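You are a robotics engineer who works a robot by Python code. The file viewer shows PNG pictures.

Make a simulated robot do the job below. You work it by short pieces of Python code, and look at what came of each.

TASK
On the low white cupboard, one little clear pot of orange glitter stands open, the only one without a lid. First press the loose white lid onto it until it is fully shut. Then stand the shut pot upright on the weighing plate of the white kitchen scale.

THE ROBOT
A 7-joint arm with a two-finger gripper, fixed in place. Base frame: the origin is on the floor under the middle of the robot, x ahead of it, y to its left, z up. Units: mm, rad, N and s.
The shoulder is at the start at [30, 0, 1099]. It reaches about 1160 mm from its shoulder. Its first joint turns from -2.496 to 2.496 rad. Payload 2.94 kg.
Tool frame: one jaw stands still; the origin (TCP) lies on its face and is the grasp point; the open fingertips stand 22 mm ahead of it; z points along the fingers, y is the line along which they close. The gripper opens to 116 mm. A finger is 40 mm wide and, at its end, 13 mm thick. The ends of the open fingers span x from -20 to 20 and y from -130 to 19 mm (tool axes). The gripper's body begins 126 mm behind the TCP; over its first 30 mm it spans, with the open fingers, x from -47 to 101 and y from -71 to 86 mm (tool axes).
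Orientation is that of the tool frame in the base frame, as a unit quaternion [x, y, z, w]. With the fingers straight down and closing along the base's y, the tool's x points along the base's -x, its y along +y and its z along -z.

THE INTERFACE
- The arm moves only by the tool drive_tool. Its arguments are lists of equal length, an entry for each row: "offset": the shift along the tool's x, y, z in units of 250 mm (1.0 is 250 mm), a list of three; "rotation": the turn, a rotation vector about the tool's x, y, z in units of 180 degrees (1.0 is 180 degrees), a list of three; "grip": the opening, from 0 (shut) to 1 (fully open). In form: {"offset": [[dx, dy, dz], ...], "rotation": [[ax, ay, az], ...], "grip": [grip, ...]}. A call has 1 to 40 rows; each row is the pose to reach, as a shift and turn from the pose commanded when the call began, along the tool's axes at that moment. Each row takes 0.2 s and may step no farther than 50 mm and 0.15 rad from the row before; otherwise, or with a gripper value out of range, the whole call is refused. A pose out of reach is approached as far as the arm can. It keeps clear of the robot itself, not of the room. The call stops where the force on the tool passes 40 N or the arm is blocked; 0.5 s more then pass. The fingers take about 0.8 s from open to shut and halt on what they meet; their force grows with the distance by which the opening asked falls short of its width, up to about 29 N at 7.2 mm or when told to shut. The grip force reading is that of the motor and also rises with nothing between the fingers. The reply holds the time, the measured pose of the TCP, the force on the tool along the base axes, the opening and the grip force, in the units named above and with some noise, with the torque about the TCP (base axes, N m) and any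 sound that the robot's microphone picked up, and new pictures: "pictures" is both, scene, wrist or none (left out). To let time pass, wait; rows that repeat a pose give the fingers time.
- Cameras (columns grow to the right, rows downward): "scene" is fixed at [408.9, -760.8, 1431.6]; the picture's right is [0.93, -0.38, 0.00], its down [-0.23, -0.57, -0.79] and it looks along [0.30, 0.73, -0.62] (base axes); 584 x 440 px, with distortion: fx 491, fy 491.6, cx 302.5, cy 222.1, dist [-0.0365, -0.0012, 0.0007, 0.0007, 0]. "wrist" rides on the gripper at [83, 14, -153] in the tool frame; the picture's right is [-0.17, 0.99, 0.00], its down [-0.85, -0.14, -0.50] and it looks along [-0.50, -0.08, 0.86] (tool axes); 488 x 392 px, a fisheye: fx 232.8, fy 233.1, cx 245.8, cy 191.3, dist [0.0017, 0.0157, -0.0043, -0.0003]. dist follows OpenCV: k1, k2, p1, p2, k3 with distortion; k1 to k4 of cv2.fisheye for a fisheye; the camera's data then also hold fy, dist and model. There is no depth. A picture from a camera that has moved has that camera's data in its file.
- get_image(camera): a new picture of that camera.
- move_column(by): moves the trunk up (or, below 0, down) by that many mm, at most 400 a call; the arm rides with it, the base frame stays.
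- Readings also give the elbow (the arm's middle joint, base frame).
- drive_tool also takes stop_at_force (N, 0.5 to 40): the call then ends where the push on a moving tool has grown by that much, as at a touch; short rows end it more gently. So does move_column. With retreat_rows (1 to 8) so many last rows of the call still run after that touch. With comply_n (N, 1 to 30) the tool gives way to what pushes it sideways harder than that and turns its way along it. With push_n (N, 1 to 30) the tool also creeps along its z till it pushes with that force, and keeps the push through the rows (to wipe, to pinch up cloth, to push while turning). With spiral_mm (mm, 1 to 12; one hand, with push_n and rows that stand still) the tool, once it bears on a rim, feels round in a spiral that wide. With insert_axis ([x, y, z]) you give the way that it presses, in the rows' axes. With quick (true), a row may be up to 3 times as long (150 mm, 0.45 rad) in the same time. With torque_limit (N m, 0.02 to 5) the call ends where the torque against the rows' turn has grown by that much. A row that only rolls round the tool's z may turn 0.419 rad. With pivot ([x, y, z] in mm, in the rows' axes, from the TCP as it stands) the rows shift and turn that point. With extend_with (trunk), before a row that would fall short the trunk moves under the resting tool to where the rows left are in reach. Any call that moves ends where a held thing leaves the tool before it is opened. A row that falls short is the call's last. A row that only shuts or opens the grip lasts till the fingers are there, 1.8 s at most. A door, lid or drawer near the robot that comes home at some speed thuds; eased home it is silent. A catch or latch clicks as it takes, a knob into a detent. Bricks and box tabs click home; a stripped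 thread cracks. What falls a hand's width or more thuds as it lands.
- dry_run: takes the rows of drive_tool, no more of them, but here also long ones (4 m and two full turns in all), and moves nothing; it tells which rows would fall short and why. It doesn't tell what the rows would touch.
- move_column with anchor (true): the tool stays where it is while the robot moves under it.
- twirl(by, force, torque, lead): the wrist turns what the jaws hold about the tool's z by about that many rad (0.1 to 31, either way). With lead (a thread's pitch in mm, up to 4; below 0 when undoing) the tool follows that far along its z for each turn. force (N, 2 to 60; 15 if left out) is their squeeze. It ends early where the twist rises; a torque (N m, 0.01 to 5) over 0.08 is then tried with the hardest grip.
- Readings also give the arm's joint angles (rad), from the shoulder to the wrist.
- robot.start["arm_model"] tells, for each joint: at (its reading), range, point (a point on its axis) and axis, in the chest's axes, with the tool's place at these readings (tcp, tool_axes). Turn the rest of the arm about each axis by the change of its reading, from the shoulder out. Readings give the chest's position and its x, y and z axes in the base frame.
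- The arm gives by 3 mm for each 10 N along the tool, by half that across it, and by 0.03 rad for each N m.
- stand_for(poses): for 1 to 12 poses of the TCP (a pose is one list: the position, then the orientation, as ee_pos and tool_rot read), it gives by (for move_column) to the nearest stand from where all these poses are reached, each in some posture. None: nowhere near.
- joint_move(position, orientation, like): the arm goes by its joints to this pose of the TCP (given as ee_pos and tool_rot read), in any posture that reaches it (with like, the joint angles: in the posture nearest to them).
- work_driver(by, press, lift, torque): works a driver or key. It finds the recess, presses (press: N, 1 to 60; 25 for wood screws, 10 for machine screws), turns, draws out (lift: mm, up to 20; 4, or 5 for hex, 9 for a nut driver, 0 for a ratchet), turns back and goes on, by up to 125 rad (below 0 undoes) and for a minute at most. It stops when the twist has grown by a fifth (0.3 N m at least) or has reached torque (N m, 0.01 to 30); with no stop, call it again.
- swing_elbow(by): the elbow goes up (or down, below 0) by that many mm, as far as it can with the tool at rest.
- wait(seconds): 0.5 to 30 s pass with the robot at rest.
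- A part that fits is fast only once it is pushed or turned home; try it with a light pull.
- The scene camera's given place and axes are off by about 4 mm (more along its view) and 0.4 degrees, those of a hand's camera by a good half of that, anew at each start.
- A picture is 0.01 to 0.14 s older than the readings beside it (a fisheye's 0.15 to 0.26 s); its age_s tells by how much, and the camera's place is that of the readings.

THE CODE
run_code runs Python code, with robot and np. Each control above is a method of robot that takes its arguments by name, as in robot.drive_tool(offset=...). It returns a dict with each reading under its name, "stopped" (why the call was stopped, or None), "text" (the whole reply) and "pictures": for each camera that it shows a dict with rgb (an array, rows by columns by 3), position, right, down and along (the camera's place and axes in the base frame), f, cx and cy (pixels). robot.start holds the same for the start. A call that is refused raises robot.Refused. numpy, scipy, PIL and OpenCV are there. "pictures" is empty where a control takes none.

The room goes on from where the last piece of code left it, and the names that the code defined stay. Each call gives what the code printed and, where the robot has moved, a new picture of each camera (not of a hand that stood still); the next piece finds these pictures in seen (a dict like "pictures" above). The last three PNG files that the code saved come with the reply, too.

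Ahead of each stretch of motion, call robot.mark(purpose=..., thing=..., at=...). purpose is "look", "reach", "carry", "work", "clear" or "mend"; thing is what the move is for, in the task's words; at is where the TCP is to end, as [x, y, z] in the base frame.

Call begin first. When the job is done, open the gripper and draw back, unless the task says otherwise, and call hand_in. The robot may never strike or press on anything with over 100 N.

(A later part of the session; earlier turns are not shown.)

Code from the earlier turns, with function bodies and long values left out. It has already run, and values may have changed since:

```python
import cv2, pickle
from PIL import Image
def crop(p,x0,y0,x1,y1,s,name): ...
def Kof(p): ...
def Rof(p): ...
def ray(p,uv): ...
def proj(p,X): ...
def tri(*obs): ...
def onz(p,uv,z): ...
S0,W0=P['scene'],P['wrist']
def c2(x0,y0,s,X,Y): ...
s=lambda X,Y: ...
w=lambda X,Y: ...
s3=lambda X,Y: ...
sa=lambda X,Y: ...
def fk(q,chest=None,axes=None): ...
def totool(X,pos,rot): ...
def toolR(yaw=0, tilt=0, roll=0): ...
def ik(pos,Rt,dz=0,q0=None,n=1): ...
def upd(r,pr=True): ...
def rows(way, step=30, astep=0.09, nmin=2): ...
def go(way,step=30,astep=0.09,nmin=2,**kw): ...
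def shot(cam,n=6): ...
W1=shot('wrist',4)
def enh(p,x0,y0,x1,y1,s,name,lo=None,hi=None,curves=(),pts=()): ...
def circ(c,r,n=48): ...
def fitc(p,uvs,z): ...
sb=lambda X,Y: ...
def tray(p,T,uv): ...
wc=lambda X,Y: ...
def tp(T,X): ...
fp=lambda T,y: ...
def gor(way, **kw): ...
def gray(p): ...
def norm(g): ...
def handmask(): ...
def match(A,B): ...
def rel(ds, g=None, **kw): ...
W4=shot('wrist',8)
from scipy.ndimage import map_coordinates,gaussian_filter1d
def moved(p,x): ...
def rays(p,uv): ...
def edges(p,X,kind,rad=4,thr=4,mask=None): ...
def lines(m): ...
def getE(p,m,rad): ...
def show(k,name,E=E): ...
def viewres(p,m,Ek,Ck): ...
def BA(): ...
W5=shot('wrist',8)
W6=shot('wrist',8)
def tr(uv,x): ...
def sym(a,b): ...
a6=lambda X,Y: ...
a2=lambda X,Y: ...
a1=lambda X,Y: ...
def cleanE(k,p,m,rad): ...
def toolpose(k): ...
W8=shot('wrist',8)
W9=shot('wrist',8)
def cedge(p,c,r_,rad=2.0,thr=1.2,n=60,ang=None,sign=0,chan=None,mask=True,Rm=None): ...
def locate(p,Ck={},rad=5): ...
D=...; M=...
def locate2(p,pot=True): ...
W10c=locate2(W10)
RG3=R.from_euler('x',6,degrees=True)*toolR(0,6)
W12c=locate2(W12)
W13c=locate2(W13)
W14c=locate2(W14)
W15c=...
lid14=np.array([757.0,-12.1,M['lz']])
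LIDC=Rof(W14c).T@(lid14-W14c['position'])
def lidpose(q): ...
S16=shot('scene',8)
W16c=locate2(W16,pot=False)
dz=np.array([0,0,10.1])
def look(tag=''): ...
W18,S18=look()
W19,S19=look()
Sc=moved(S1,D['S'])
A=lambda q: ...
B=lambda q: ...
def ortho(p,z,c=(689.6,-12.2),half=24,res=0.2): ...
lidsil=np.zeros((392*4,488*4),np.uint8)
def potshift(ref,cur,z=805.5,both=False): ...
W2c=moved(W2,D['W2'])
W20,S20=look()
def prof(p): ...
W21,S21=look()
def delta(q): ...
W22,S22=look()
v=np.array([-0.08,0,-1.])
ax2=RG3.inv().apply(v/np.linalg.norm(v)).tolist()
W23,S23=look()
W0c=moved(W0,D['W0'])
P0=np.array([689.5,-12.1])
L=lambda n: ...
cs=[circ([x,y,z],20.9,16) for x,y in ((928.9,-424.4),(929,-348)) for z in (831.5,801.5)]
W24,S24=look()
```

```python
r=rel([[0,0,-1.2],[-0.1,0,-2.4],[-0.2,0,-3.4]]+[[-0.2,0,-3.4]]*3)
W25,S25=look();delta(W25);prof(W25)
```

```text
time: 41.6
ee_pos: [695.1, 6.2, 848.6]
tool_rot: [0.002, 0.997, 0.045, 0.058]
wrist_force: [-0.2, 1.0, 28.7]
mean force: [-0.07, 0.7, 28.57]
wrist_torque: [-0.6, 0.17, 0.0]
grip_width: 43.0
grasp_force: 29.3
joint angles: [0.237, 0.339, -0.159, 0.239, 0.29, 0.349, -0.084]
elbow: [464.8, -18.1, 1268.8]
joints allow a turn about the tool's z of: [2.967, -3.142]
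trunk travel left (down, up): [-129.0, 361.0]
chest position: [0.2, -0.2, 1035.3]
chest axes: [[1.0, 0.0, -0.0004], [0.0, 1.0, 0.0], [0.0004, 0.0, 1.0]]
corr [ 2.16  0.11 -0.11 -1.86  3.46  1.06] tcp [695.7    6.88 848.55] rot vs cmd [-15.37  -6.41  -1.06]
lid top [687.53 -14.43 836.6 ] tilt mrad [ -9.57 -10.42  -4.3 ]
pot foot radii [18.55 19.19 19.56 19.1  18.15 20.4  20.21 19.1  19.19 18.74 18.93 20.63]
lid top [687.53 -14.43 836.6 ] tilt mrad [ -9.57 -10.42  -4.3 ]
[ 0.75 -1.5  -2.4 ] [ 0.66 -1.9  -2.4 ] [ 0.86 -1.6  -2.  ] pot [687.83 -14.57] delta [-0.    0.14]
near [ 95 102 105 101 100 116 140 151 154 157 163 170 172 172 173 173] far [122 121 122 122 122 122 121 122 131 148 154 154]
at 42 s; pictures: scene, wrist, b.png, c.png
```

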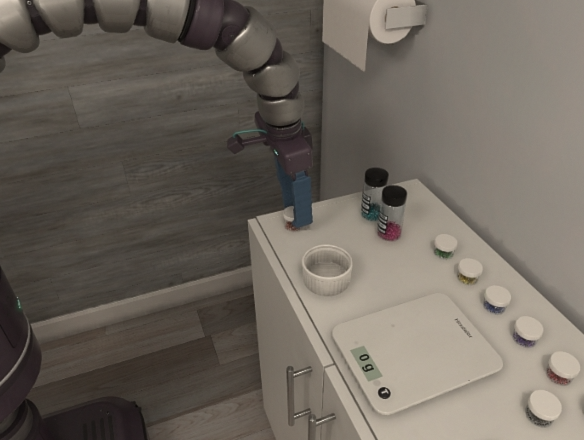

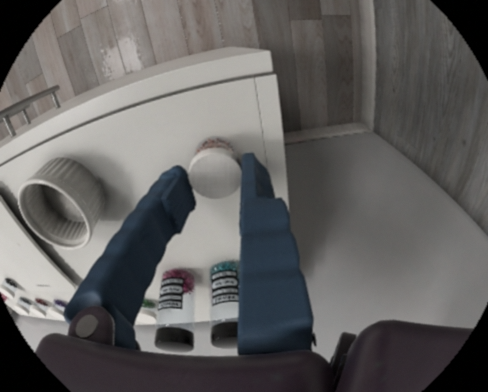

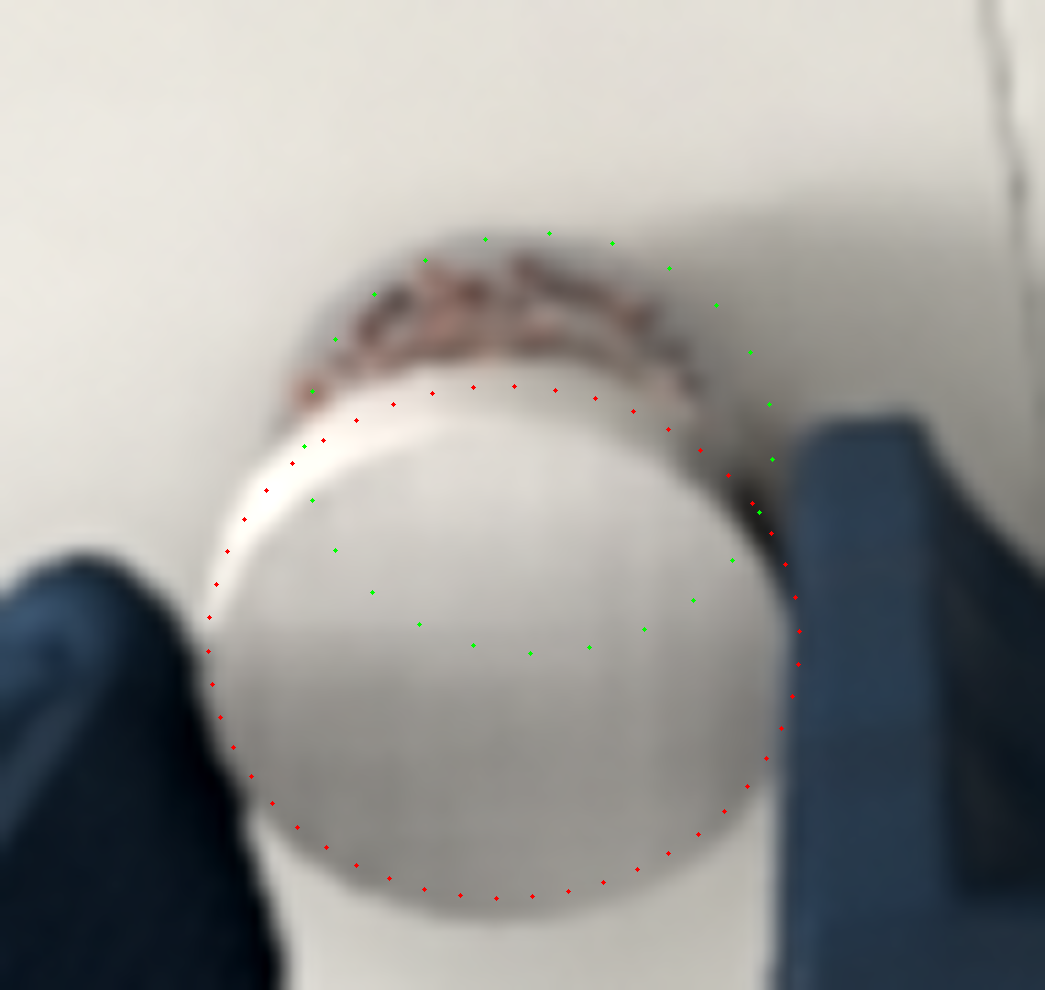

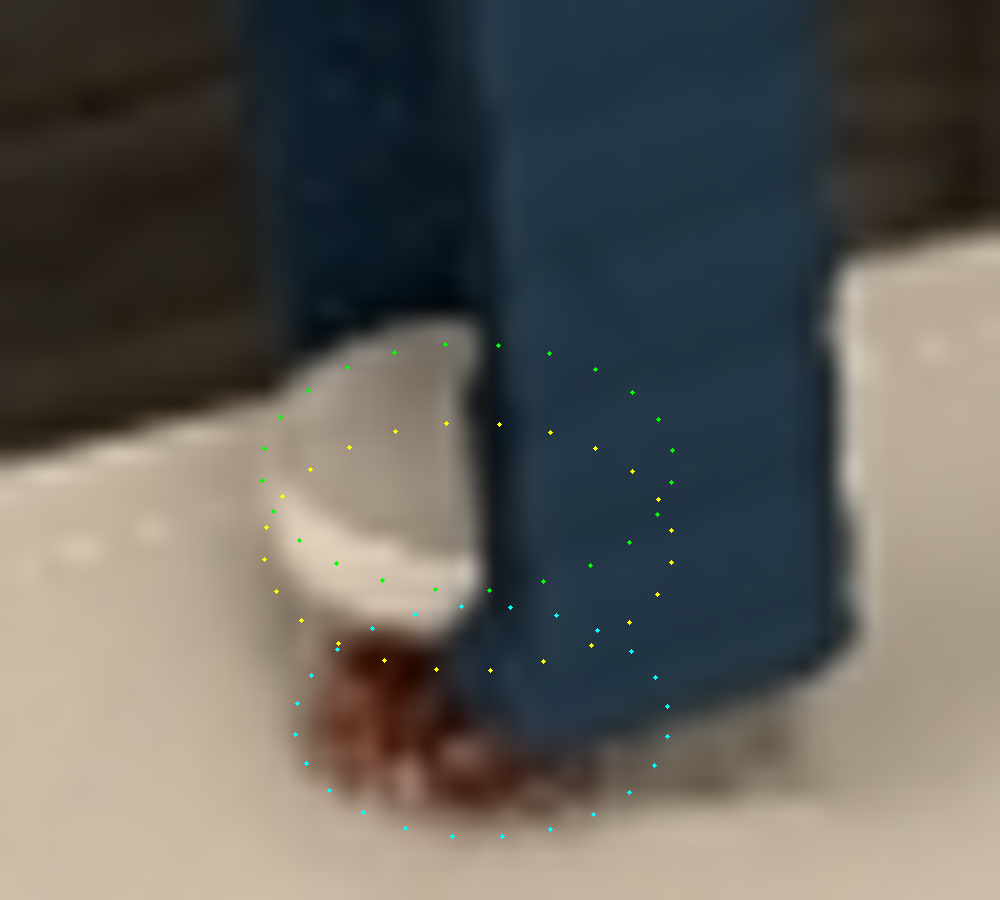

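```python
r=rel([[0.2,0,4],[0.4,0,8],[0.6,0,12],[0.8,0,15],[0.9,0,17.5],[0.9,0,19],[0.9,0,19]])
W26,S26=look();delta(W26);prof(W26)
```

```text
time: 43.2
ee_pos: [693.9, 8.6, 854.8]
tool_rot: [0.002, 0.997, 0.053, 0.056]
wrist_force: [0.3, -0.5, 0.6]
wrist_torque: [-0.02, 0.01, -0.04]
grip_width: 43.0
grasp_force: 28.5
joint angles: [0.234, 0.333, -0.148, 0.241, 0.304, 0.353, -0.105]
elbow: [463.4, -19.7, 1276.8]
joints allow a turn about the tool's z of: [2.967, -3.142]
trunk travel left (down, up): [-129.0, 361.0]
chest position: [0.8, 0.6, 1034.9]
chest axes: [[1.0, 0.0, -0.0022], [0.0, 1.0, 0.0001], [0.0022, -0.0001, 1.0]]
corr [ 0.78 -0.42 -0.64 -4.09  6.7   2.52] tcp [694.55   7.66 853.67] rot vs cmd [0.06 1.15 1.08]
lid top [686.33 -13.48 841.46] tilt mrad [ 5.85 -2.84 -2.22]
pot foot radii [19.85 18.61 20.81 20.04 19.09 19.19 19.56 19.19 20.66]
lid top [686.33 -13.48 841.46] tilt mrad [ 5.85 -2.84 -2.22]
[ 0.73 -1.8  -2.4 ] [ 0.62 -2.2  -2.4 ] [ 0.89 -1.9  -1.8 ] pot [687.53 -14.5 ] delta [-0.91  1.02]
near [100 100  94  87  84  99 127 141 144 147 153 160 161 161 161 161] far [114 113 114 114 115 114 114 114 123 138 145 146]
at 43 s; pictures: scene, wrist, b.png, c.png
```

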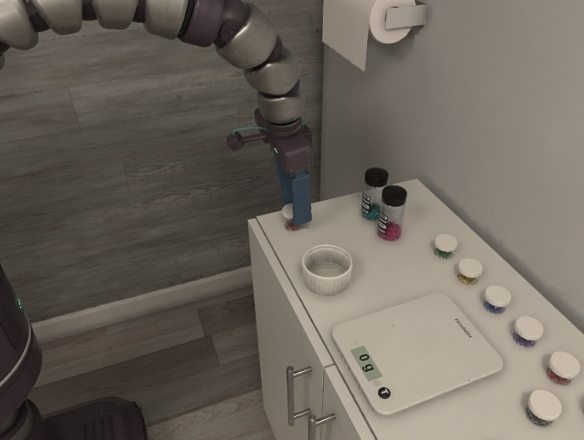

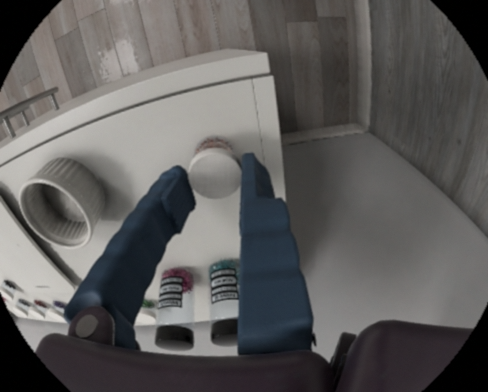

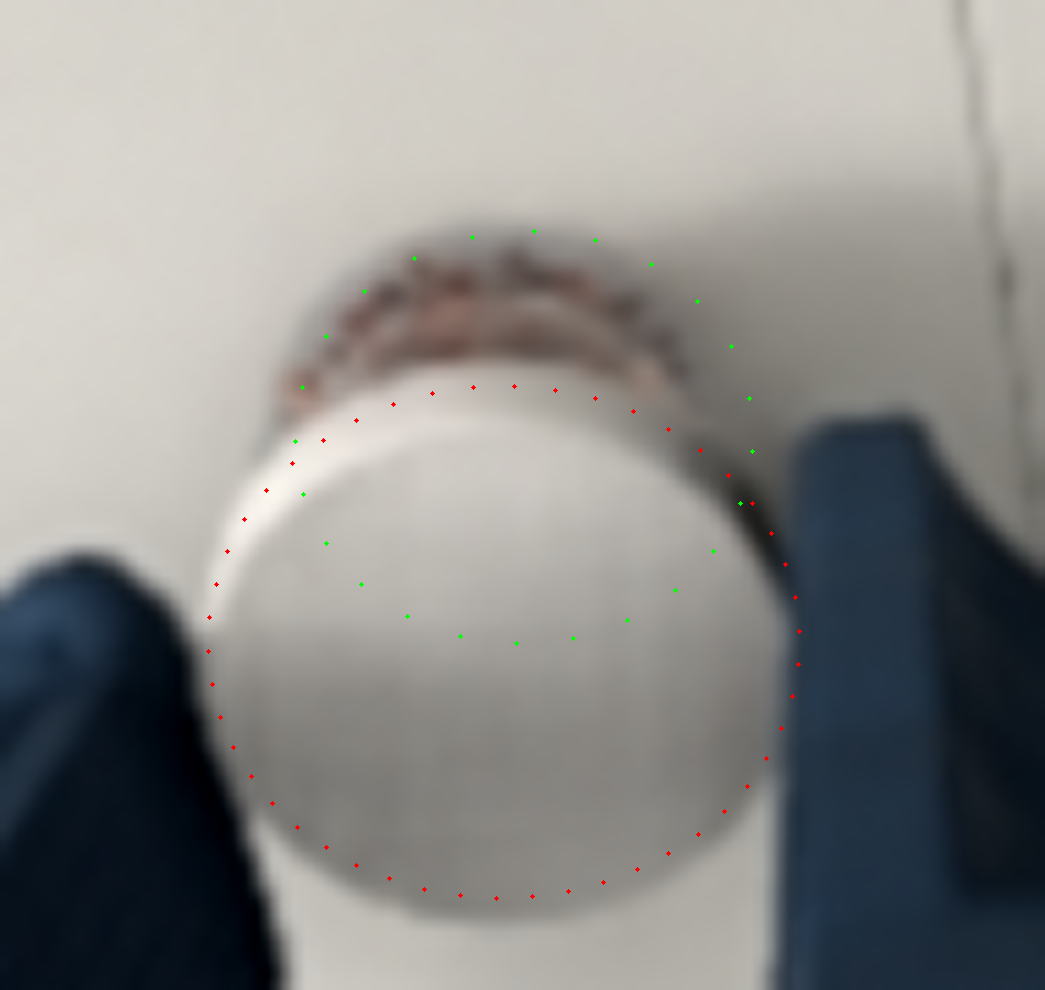

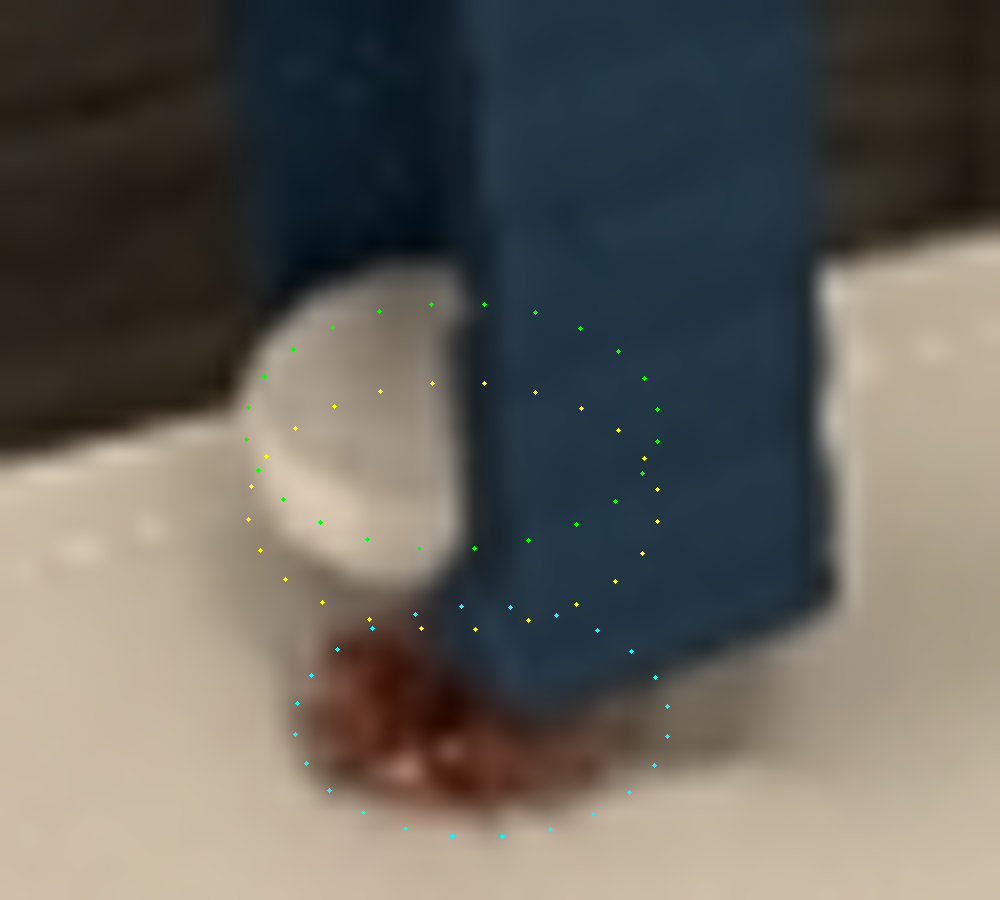

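```python
def sub(p):
    g=gray(p);out=[]
    for vals,lo,hi,sg in ((g[:,213:219].mean(1),143,150,1),(g[:,213:219].mean(1),192,203,1)):
        t=np.arange(lo,hi,0.02);v=map_coordinates(vals,[t],order=3);out.append(t[np.argmax(sg*np.gradient(v))])
    return out
for nm,q,zt in (('16',W16c,0),('18',W18,0),('19',W19,0),('20',W20,0),('21',W21,0),('22',W22,0),('23',W23,0),('24',W24,0),('25',W25,3.5),('26',W26,3.5)):
    n_,f_=sub(q);c=q['position']+Rof(q)@LIDC
    a=onz(W14c,(215.5,n_),M['h']+zt);b=onz(W14c,(215.5,f_),M['lz']+zt);print(nm,round(n_,2),round(f_,2),np.linalg.norm(a[:2]-lid14[:2]).round(2),np.linalg.norm(b[:2]-lid14[:2]).round(2),c)
for nm,s_ in (('t1',S16),('t2',S22),('t3',S25),('t4',S26)): enh(s_,274,196,314,236,12,nm+'.png',40,180)
Image.fromarray(np.vstack([np.hstack([L('t1.png'),L('t2.png')]),np.hstack([L('t3.png'),L('t4.png')])])).save('b.png')
Image.open('a.png').save('c.png')
```

```text
16 145.22 195.6 19.99 20.39 [687.94 -11.85 844.47]
18 145.12 195.54 20.08 20.33 [689.42 -11.75 841.53]
19 145.04 194.82 20.15 19.61 [690.98 -12.17 840.54]
20 145.12 194.82 20.08 19.61 [689.77 -12.95 841.23]
21 145.1 194.88 20.09 19.67 [688.02 -13.09 842.29]
22 145.08 195.42 20.11 20.21 [687.17 -13.29 841.  ]
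23 145.1 195.46 20.09 20.25 [687.13 -13.87 840.22]
24 145.26 195.62 19.96 20.41 [687.51 -14.29 839.94]
25 147.36 198.4 19.74 20.66 [687.53 -14.43 836.6 ]
26 147.44 198.42 19.68 20.68 [686.33 -13.48 841.46]
at 43 s; pictures: t4.png, b.png, c.png
```

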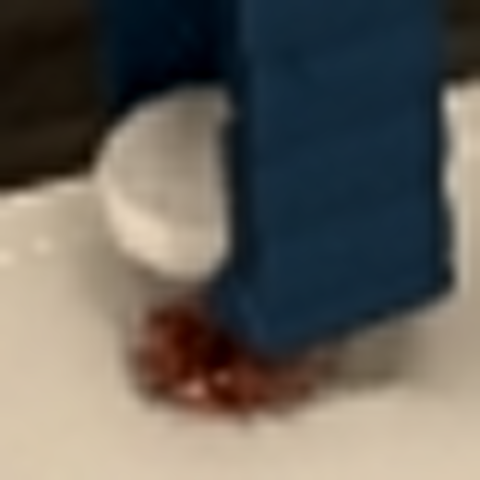

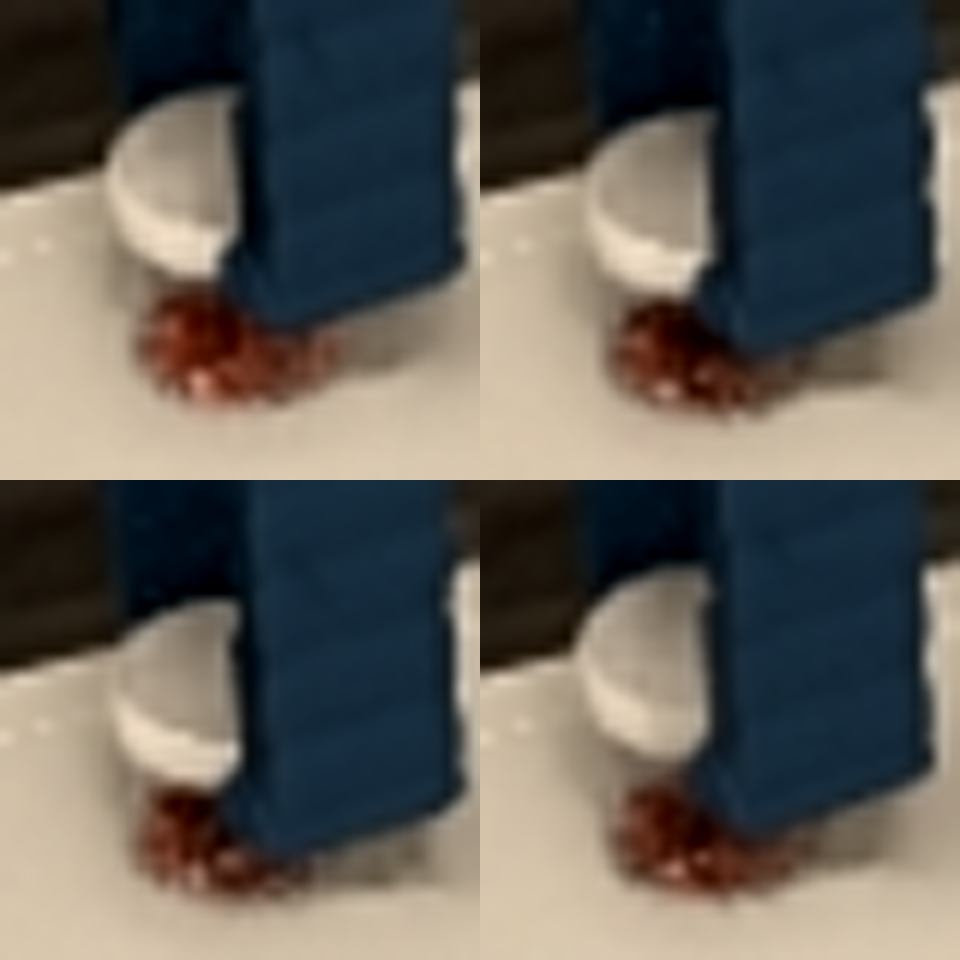

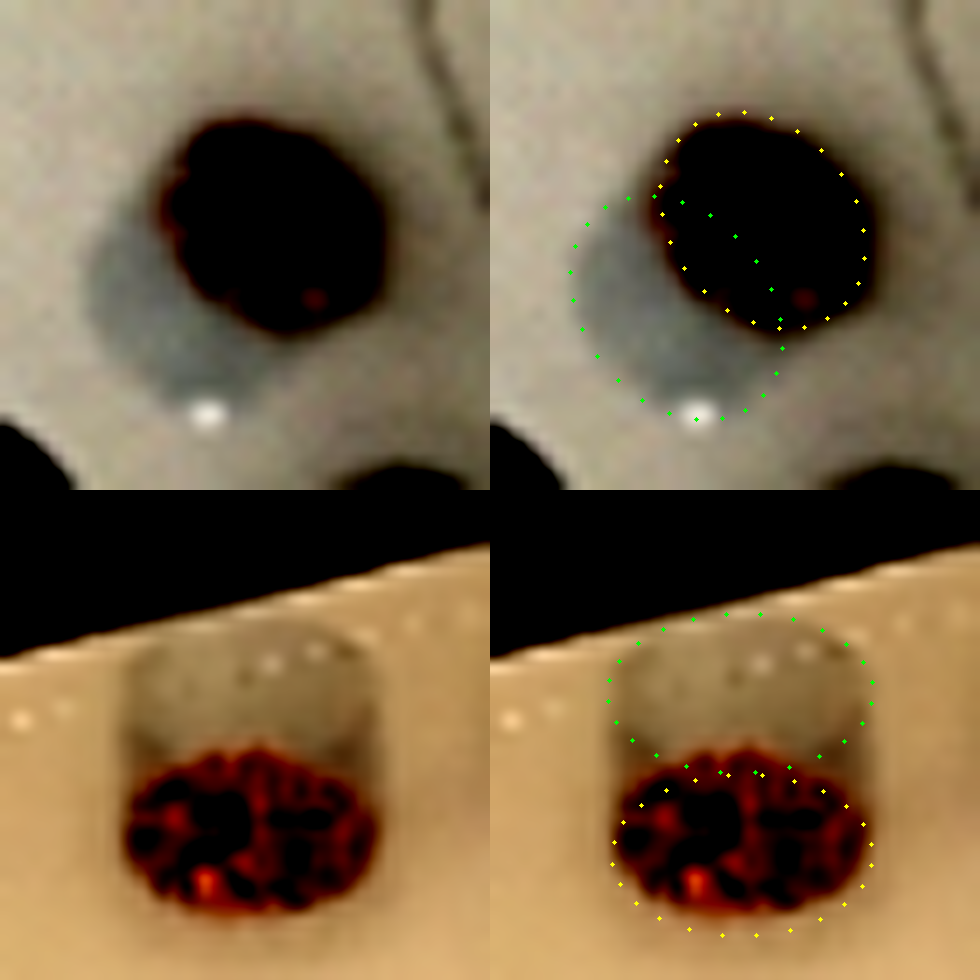

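```python
W5c=moved(W5,D['W5']);W6c=moved(W6,D['W6']);W4c=moved(W4,D['W4']);W8c=moved(W8,D['W8']);W9c=moved(W9,D['W9'])
def oimg(qs,z,lo,hi,res=0.1,rr=19.4):
    a=np.mean([ortho(q,z,res=res,half=25)[0]/np.median(ortho(q,801.5,c=(690,-60),half=5)[0])*170 for q in qs],0)
    a=np.ascontiguousarray(np.clip((a-lo)/(hi-lo)*255,0,255).astype(np.uint8))
    for t in np.linspace(0,2*np.pi,24,endpoint=False):cv2.circle(a,(int(round((25+rr*np.cos(t))/res)),int(round((25+rr*np.sin(t))/res))),1,(0,255,0),-1)
    return a
Image.fromarray(oimg([W12c,W13c,W14c,W15c],831,70,185,0.05)).save('a.png')
Image.fromarray(np.vstack([np.hstack([oimg([W8c,W9c],831,70,185),oimg([W4c,W5c,W6c],831,70,185)]),np.hstack([oimg([W10c],831,70,185),oimg([W2c],831,70,185)])])).save('b.png')
Image.fromarray(np.vstack([np.hstack([oimg([W12c,W13c,W14c,W15c],806.5,50,185,rr=17.5),oimg([W4c,W5c,W6c],806.5,50,185,rr=17.5)]),np.hstack([oimg([W10c],806.5,50,185,rr=17.5),oimg([W16c],806.5,50,185,rr=17.5)])])).save('c.png')
for q in (W12c,W14c,W9c,W5c,W10c,W2c,W16c,W26):print(q['position'])
```

```text
[667.41   9.47 968.52]
[667.35   8.66 967.22]
[661.37   5.1  970.3 ]
[648.7   27.1  956.55]
[ 622.65    5.87 1007.93]
[ 625.82   25.4  1016.22]
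[597.96   8.65 999.95]
[596.28   6.58 996.96]
at 43 s; pictures: a.png, b.png, c.png
```

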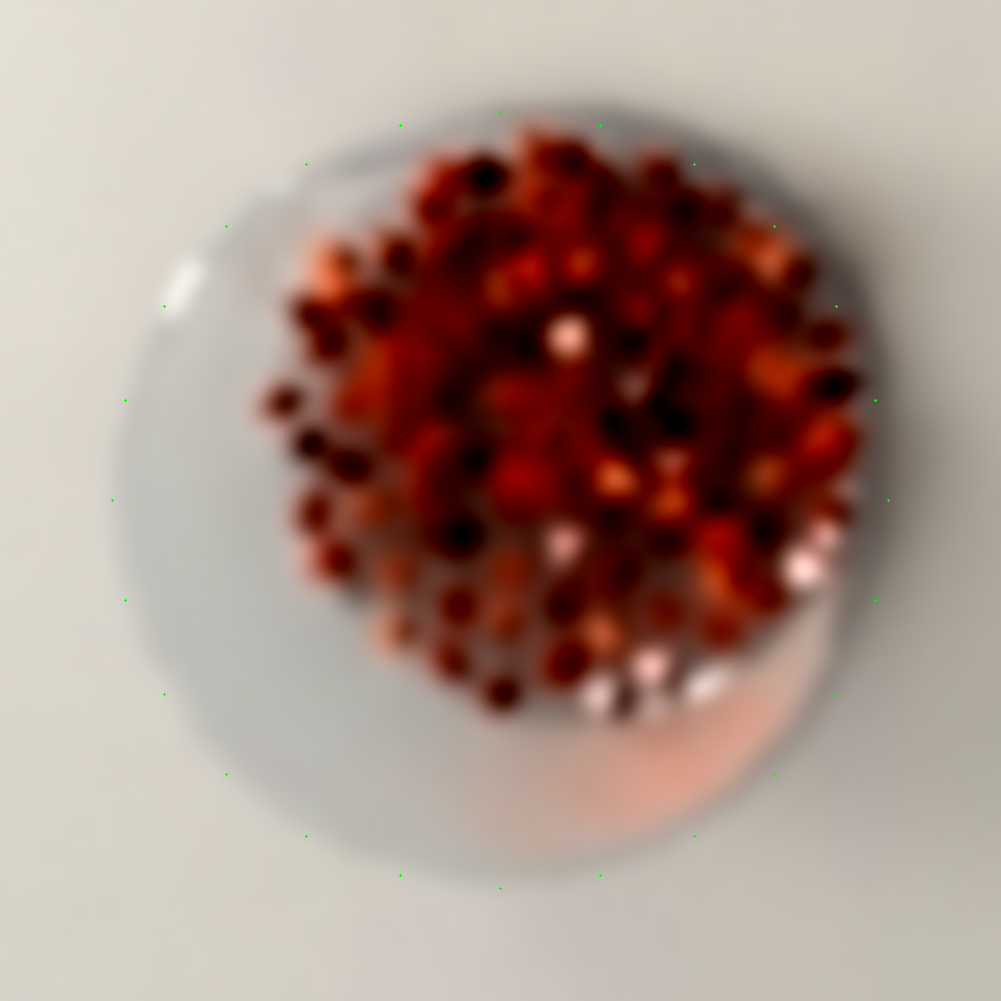

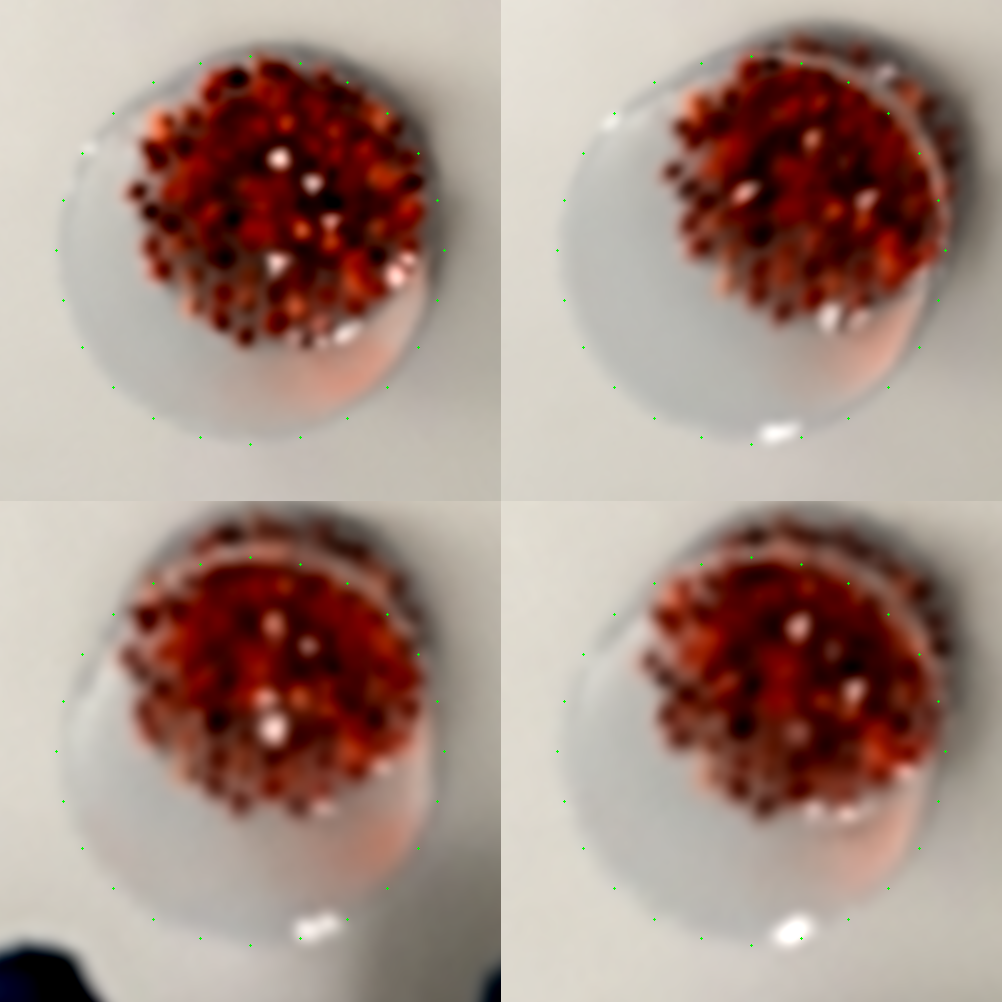

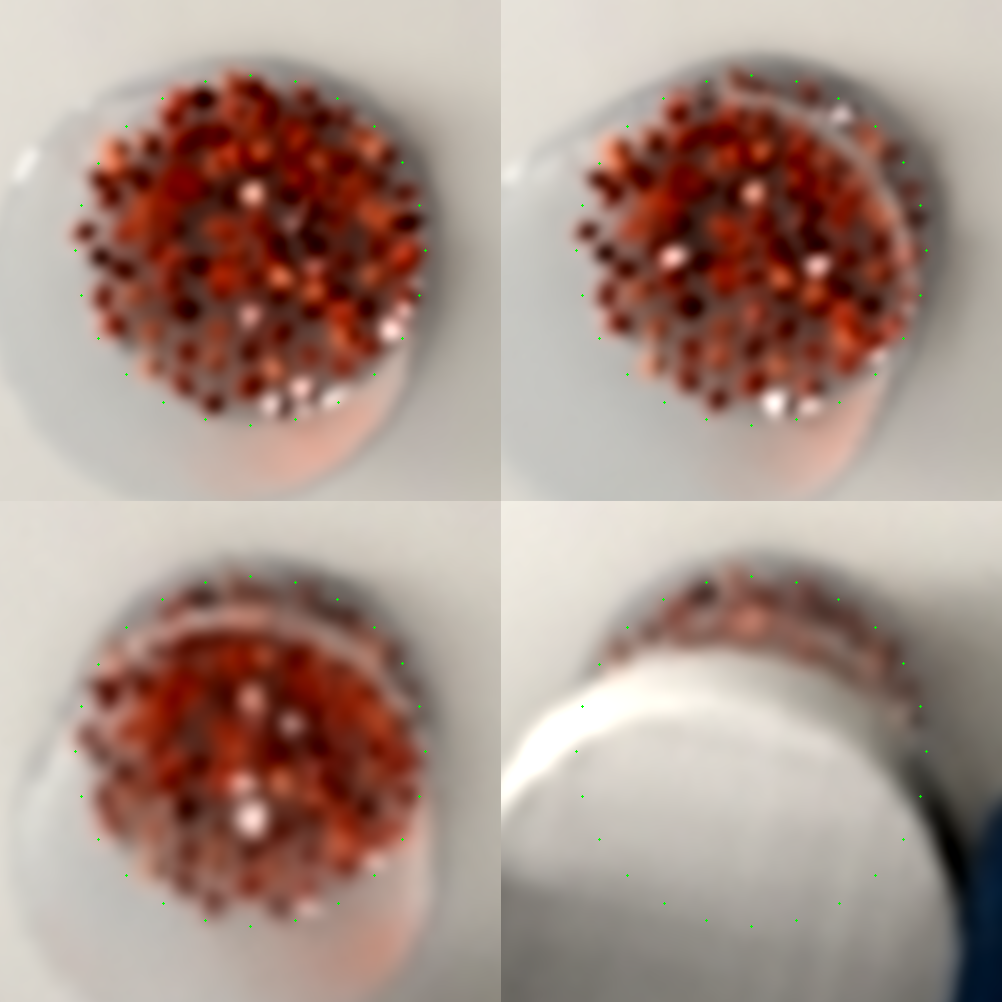

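```python
lid14=np.array([758.0,-12.1,M['lz']+3.5]);LIDC=Rof(W14c).T@(lid14-W14c['position'])
lidsil[:]=0;hull=cv2.convexHull(((np.vstack([proj(W14c,circ(lid14,22.4)),proj(W14c,circ(lid14-dz,22.4))]))*4).astype(np.int32));cv2.fillConvexPoly(lidsil,hull,1)
def delta(q):
    a,b,c_=potshift(W10c,q),potshift(W14c,q),potshift(W26,q);c,_=lidpose(q)
    pot=np.array([689.3-0.3,-12.2])+np.mean([a[1:],b[1:],c_[1:]+[-2.0,-2.4]],0);print(a,b,c_,'pot',pot,'delta',c[:2]-pot);return c[:2]-pot
delta(W26)
robot.mark(purpose='mend',thing='loose white lid onto the pot of orange glitter',at=[694,7,860])
r=rel([[0,-0.6,3],[-0.3,-1.2,6.5],[-0.3,-1.2,6.5]])
W27,S27=look();delta(W27)
enh(W27,190,122,245,162,18,'a.png',50,190,curves=[circ([687.1,-14.6,830],19.1,36)])
```

```text
lid top [687.32 -13.5  844.96] tilt mrad [ 5.85 -2.84 -2.22]
[ 0.65 -1.8  -2.4 ] [ 0.53 -2.1  -2.4 ] [1. 0. 0.] pot [687.03 -14.6 ] delta [0.28 1.1 ]
time: 43.9
ee_pos: [693.4, 6.2, 862.7]
tool_rot: [0.002, 0.997, 0.053, 0.056]
wrist_force: [0.6, 0.2, -0.3]
wrist_torque: [-0.02, 0.04, 0.02]
grip_width: 43.0
grasp_force: 28.7
joint angles: [0.234, 0.33, -0.147, 0.241, 0.302, 0.358, -0.106]
elbow: [461.5, -21.4, 1279.6]
joints allow a turn about the tool's z of: [2.967, -3.142]
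trunk travel left (down, up): [-129.0, 361.0]
chest position: [0.8, 0.6, 1035.0]
chest axes: [[1.0, 0.0, -0.0022], [0.0, 1.0, 0.0001], [0.0022, -0.0001, 1.0]]
corr [ 1.68 -0.29 -0.78 -1.55  4.32  1.63] tcp [694.55   6.18 860.41] rot vs cmd [ 2.72 -1.67  1.08]
lid top [687.35 -14.96 851.62] tilt mrad [ 8.51 -5.65 -2.22]
pot foot radii [19.47 19.18 19.87 18.39 20.55 20.25 19.28 19.38 19.09 19.28]
lid top [687.35 -14.96 851.62] tilt mrad [ 8.51 -5.65 -2.22]
[ 0.6 -1.5 -2.4] [ 0.43 -1.5  -2.4 ] [ 0.45  0.5  -0.3 ] pot [687.5 -14.7] delta [-0.15 -0.26]
at 44 s; pictures: scene, wrist, b.png, c.png, a.png
```

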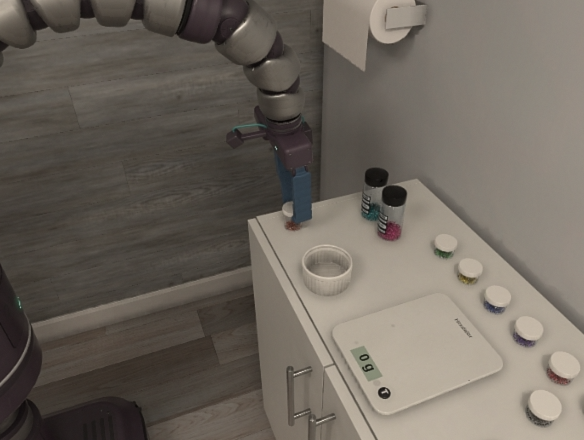

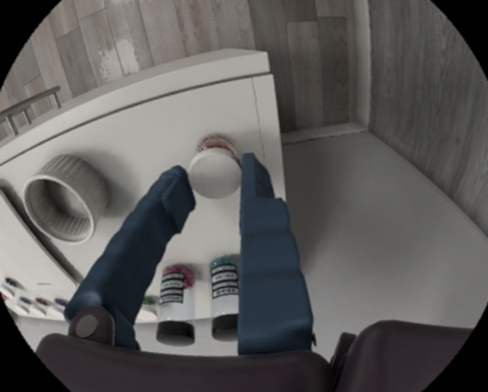

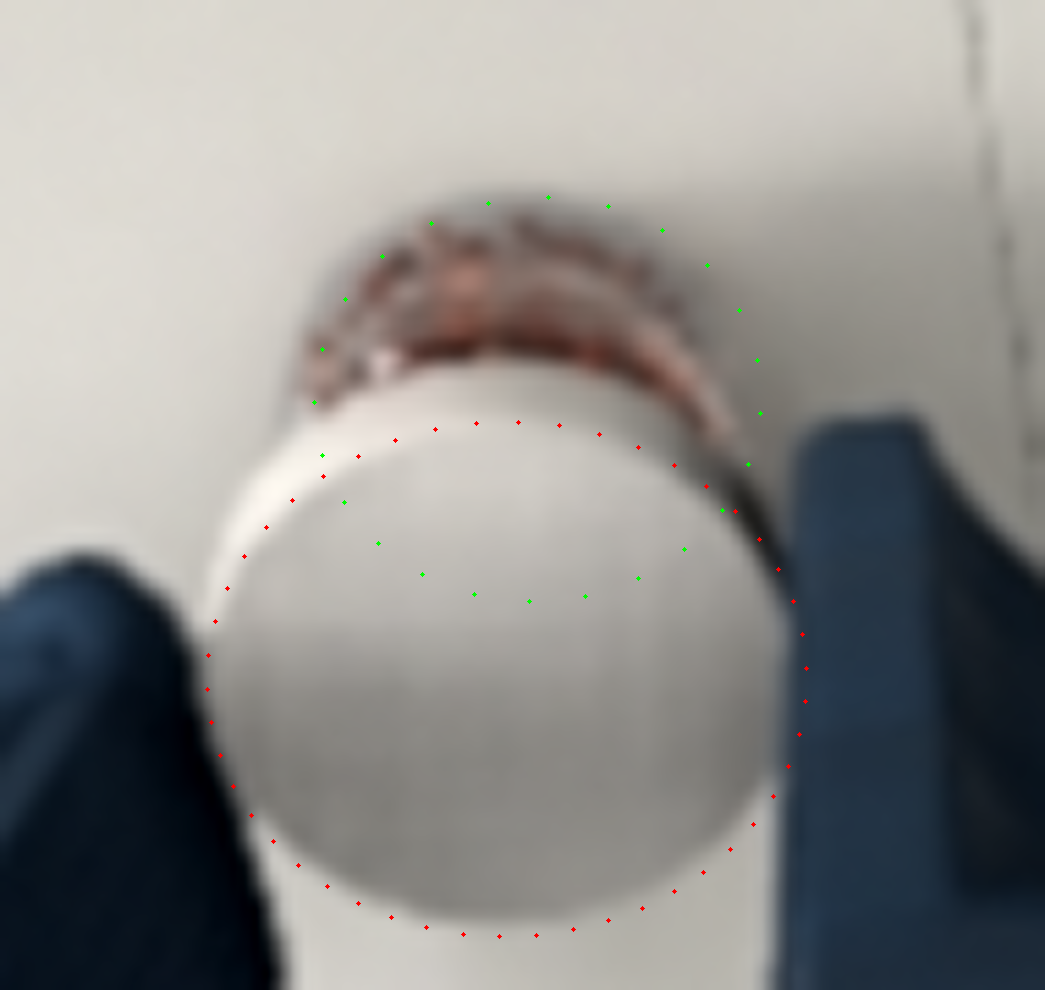

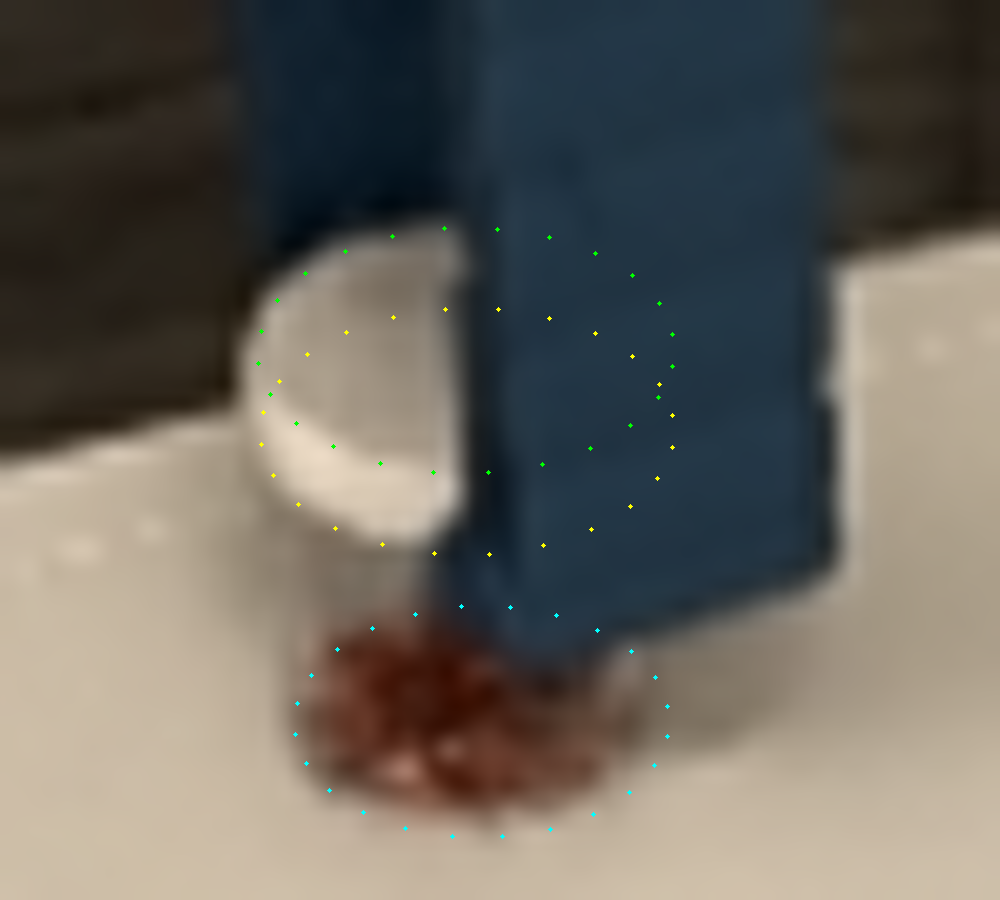

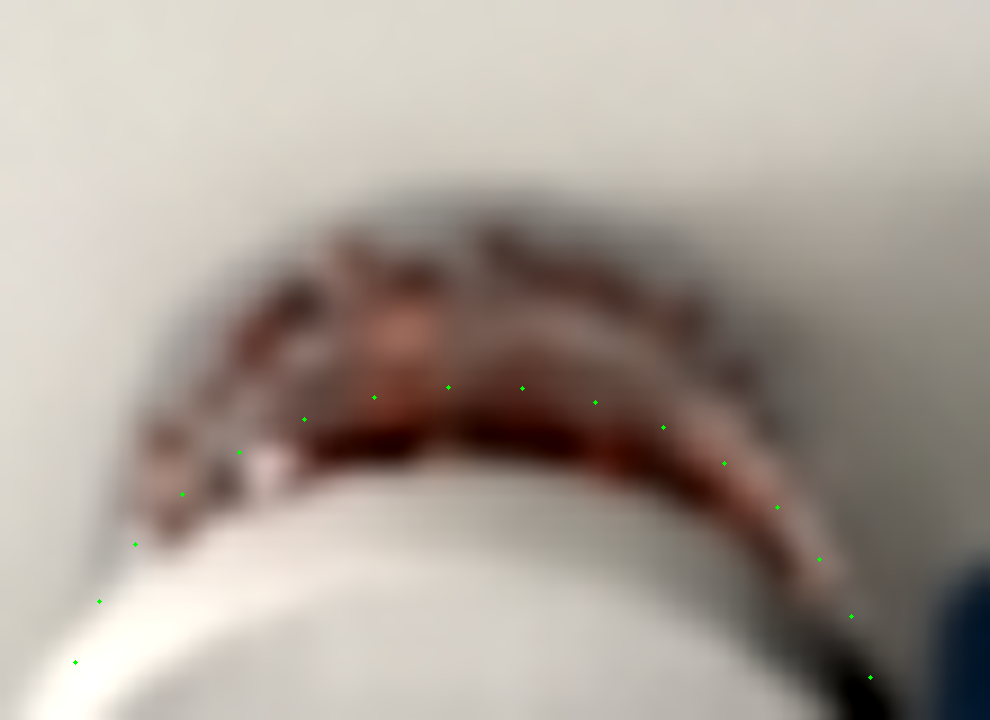

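```python
robot.mark(purpose='work',thing='loose white lid onto the pot of orange glitter',at=[694,7,841])
r=rel([[-0.1,0.2,-z] for z in [3,6,8.5]+list(np.arange(10,24,1.0))],stop_at_force=7)
W28,S28=look();delta(W28);print(sub(W28))
```

```text
time: 46.5
ee_pos: [694.4, 7.1, 849.3]
tool_rot: [0.003, 0.997, 0.051, 0.056]
wrist_force: [-0.3, 0.5, 1.0]
wrist_torque: [-0.06, 0.02, 0.01]
grip_width: 43.0
grasp_force: 28.7
joint angles: [0.234, 0.335, -0.15, 0.243, 0.298, 0.347, -0.101]
elbow: [464.5, -15.8, 1272.1]
joints allow a turn about the tool's z of: [2.967, -3.142]
trunk travel left (down, up): [-129.0, 361.0]
chest position: [0.8, 0.6, 1034.9]
chest axes: [[1.0, 0.0, -0.0022], [0.0, 1.0, 0.0001], [0.0022, -0.0001, 1.0]]
stopped in row 11: the force on the tool changed by as much as was asked; the commanded pose now lies on the row's line, as far along as the tool got
corr [ 1.15 -0.08  0.03 -1.62  5.    1.07] tcp [694.68   6.49 849.29] rot vs cmd [-3.27 -1.41  0.68]
lid top [687.47 -14.7  840.63] tilt mrad [ 2.52 -5.4  -2.61]
pot foot radii [19.56 20.12 19.94 19.85 20.41 19.75 19.28 19.19 19.47 18.92 20.73]
lid top [687.47 -14.7  840.63] tilt mrad [ 2.52 -5.4  -2.61]
[ 0.57 -1.9  -2.4 ] [ 0.58 -2.1  -2.4 ] [0.88 0.   0.1 ] pot [687.   -14.57] delta [ 0.47 -0.13]
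[np.float64(147.5000000000023), np.float64(198.4400000000033)]
at 47 s; pictures: scene, wrist, b.png, c.png
```

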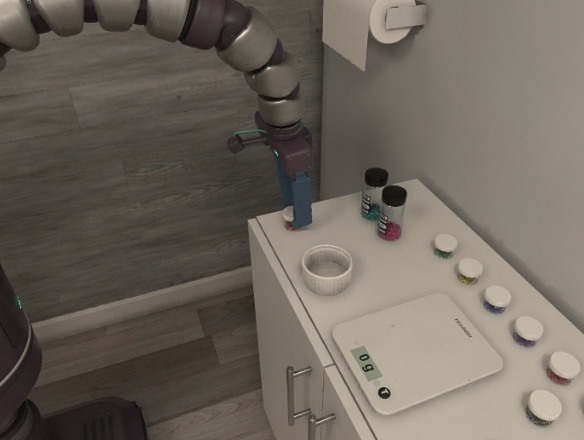

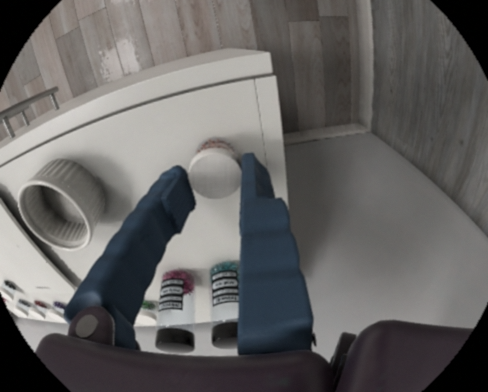

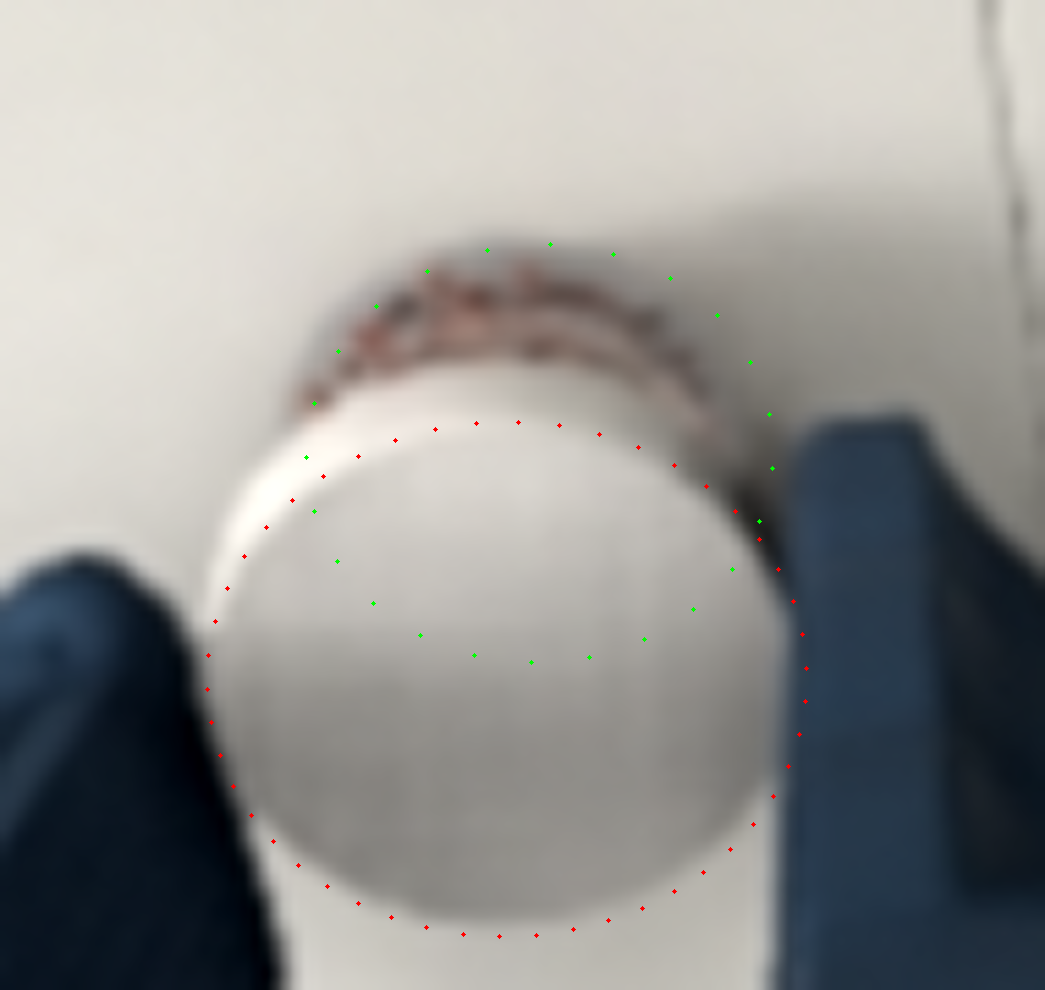

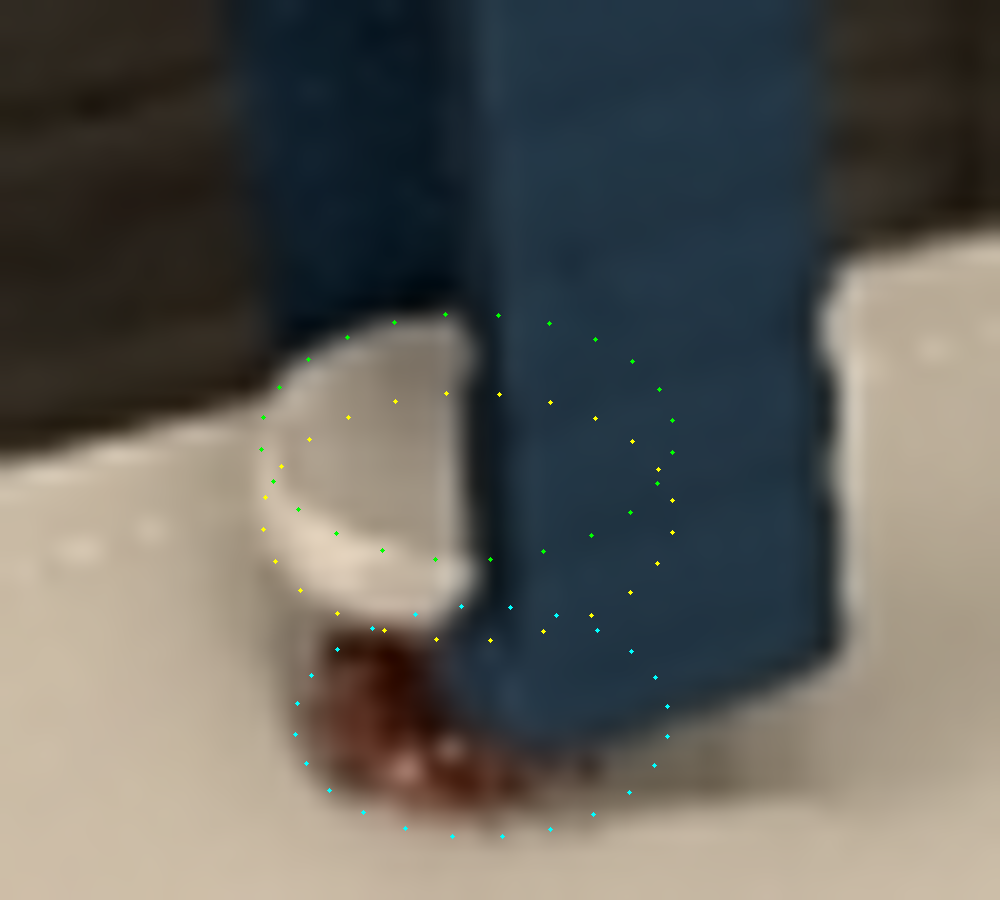

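```python
r=rel([[0,0,0]]*8,push_n=24,insert_axis=ax2)
W29,S29=look();delta(W29);print(sub(W29))
```

```text
time: 48.3
ee_pos: [694.9, 7.2, 849.0]
tool_rot: [0.002, 0.997, 0.044, 0.057]
wrist_force: [-0.5, 1.3, 25.8]
mean force: [-0.51, 1.0, 20.53]
wrist_torque: [-0.48, 0.18, -0.04]
grip_width: 43.0
grasp_force: 28.8
joint angles: [0.234, 0.339, -0.155, 0.239, 0.286, 0.349, -0.084]
elbow: [467.2, -16.3, 1268.5]
joints allow a turn about the tool's z of: [2.967, -3.142]
trunk travel left (down, up): [-129.0, 361.0]
chest position: [0.8, 0.6, 1035.5]
chest axes: [[1.0, 0.0, -0.0005], [0.0, 1.0, 0.0], [0.0005, 0.0, 1.0]]
corr [ 2.45  0.77 -0.06  1.2  17.19  1.78] tcp [695.51   6.41 846.1 ] rot vs cmd [-13.73   8.82  -0.54]
lid top [688.18 -14.86 837.74] tilt mrad [-7.95  4.81 -3.83]
pot foot radii [20.21 19.56 17.99 20.11 19.83 19.74 19.02 19.73 20.8 ]
lid top [688.18 -14.86 837.74] tilt mrad [-7.95  4.81 -3.83]
[ 0.56 -2.4  -2.2 ] [ 0.54 -2.4  -2.2 ] [ 0.83 -0.7   0.3 ] pot [686.5  -14.37] delta [ 1.68 -0.49]
[np.float64(147.5000000000023), np.float64(198.42000000000328)]
at 48 s; pictures: scene, wrist, b.png, c.png
```

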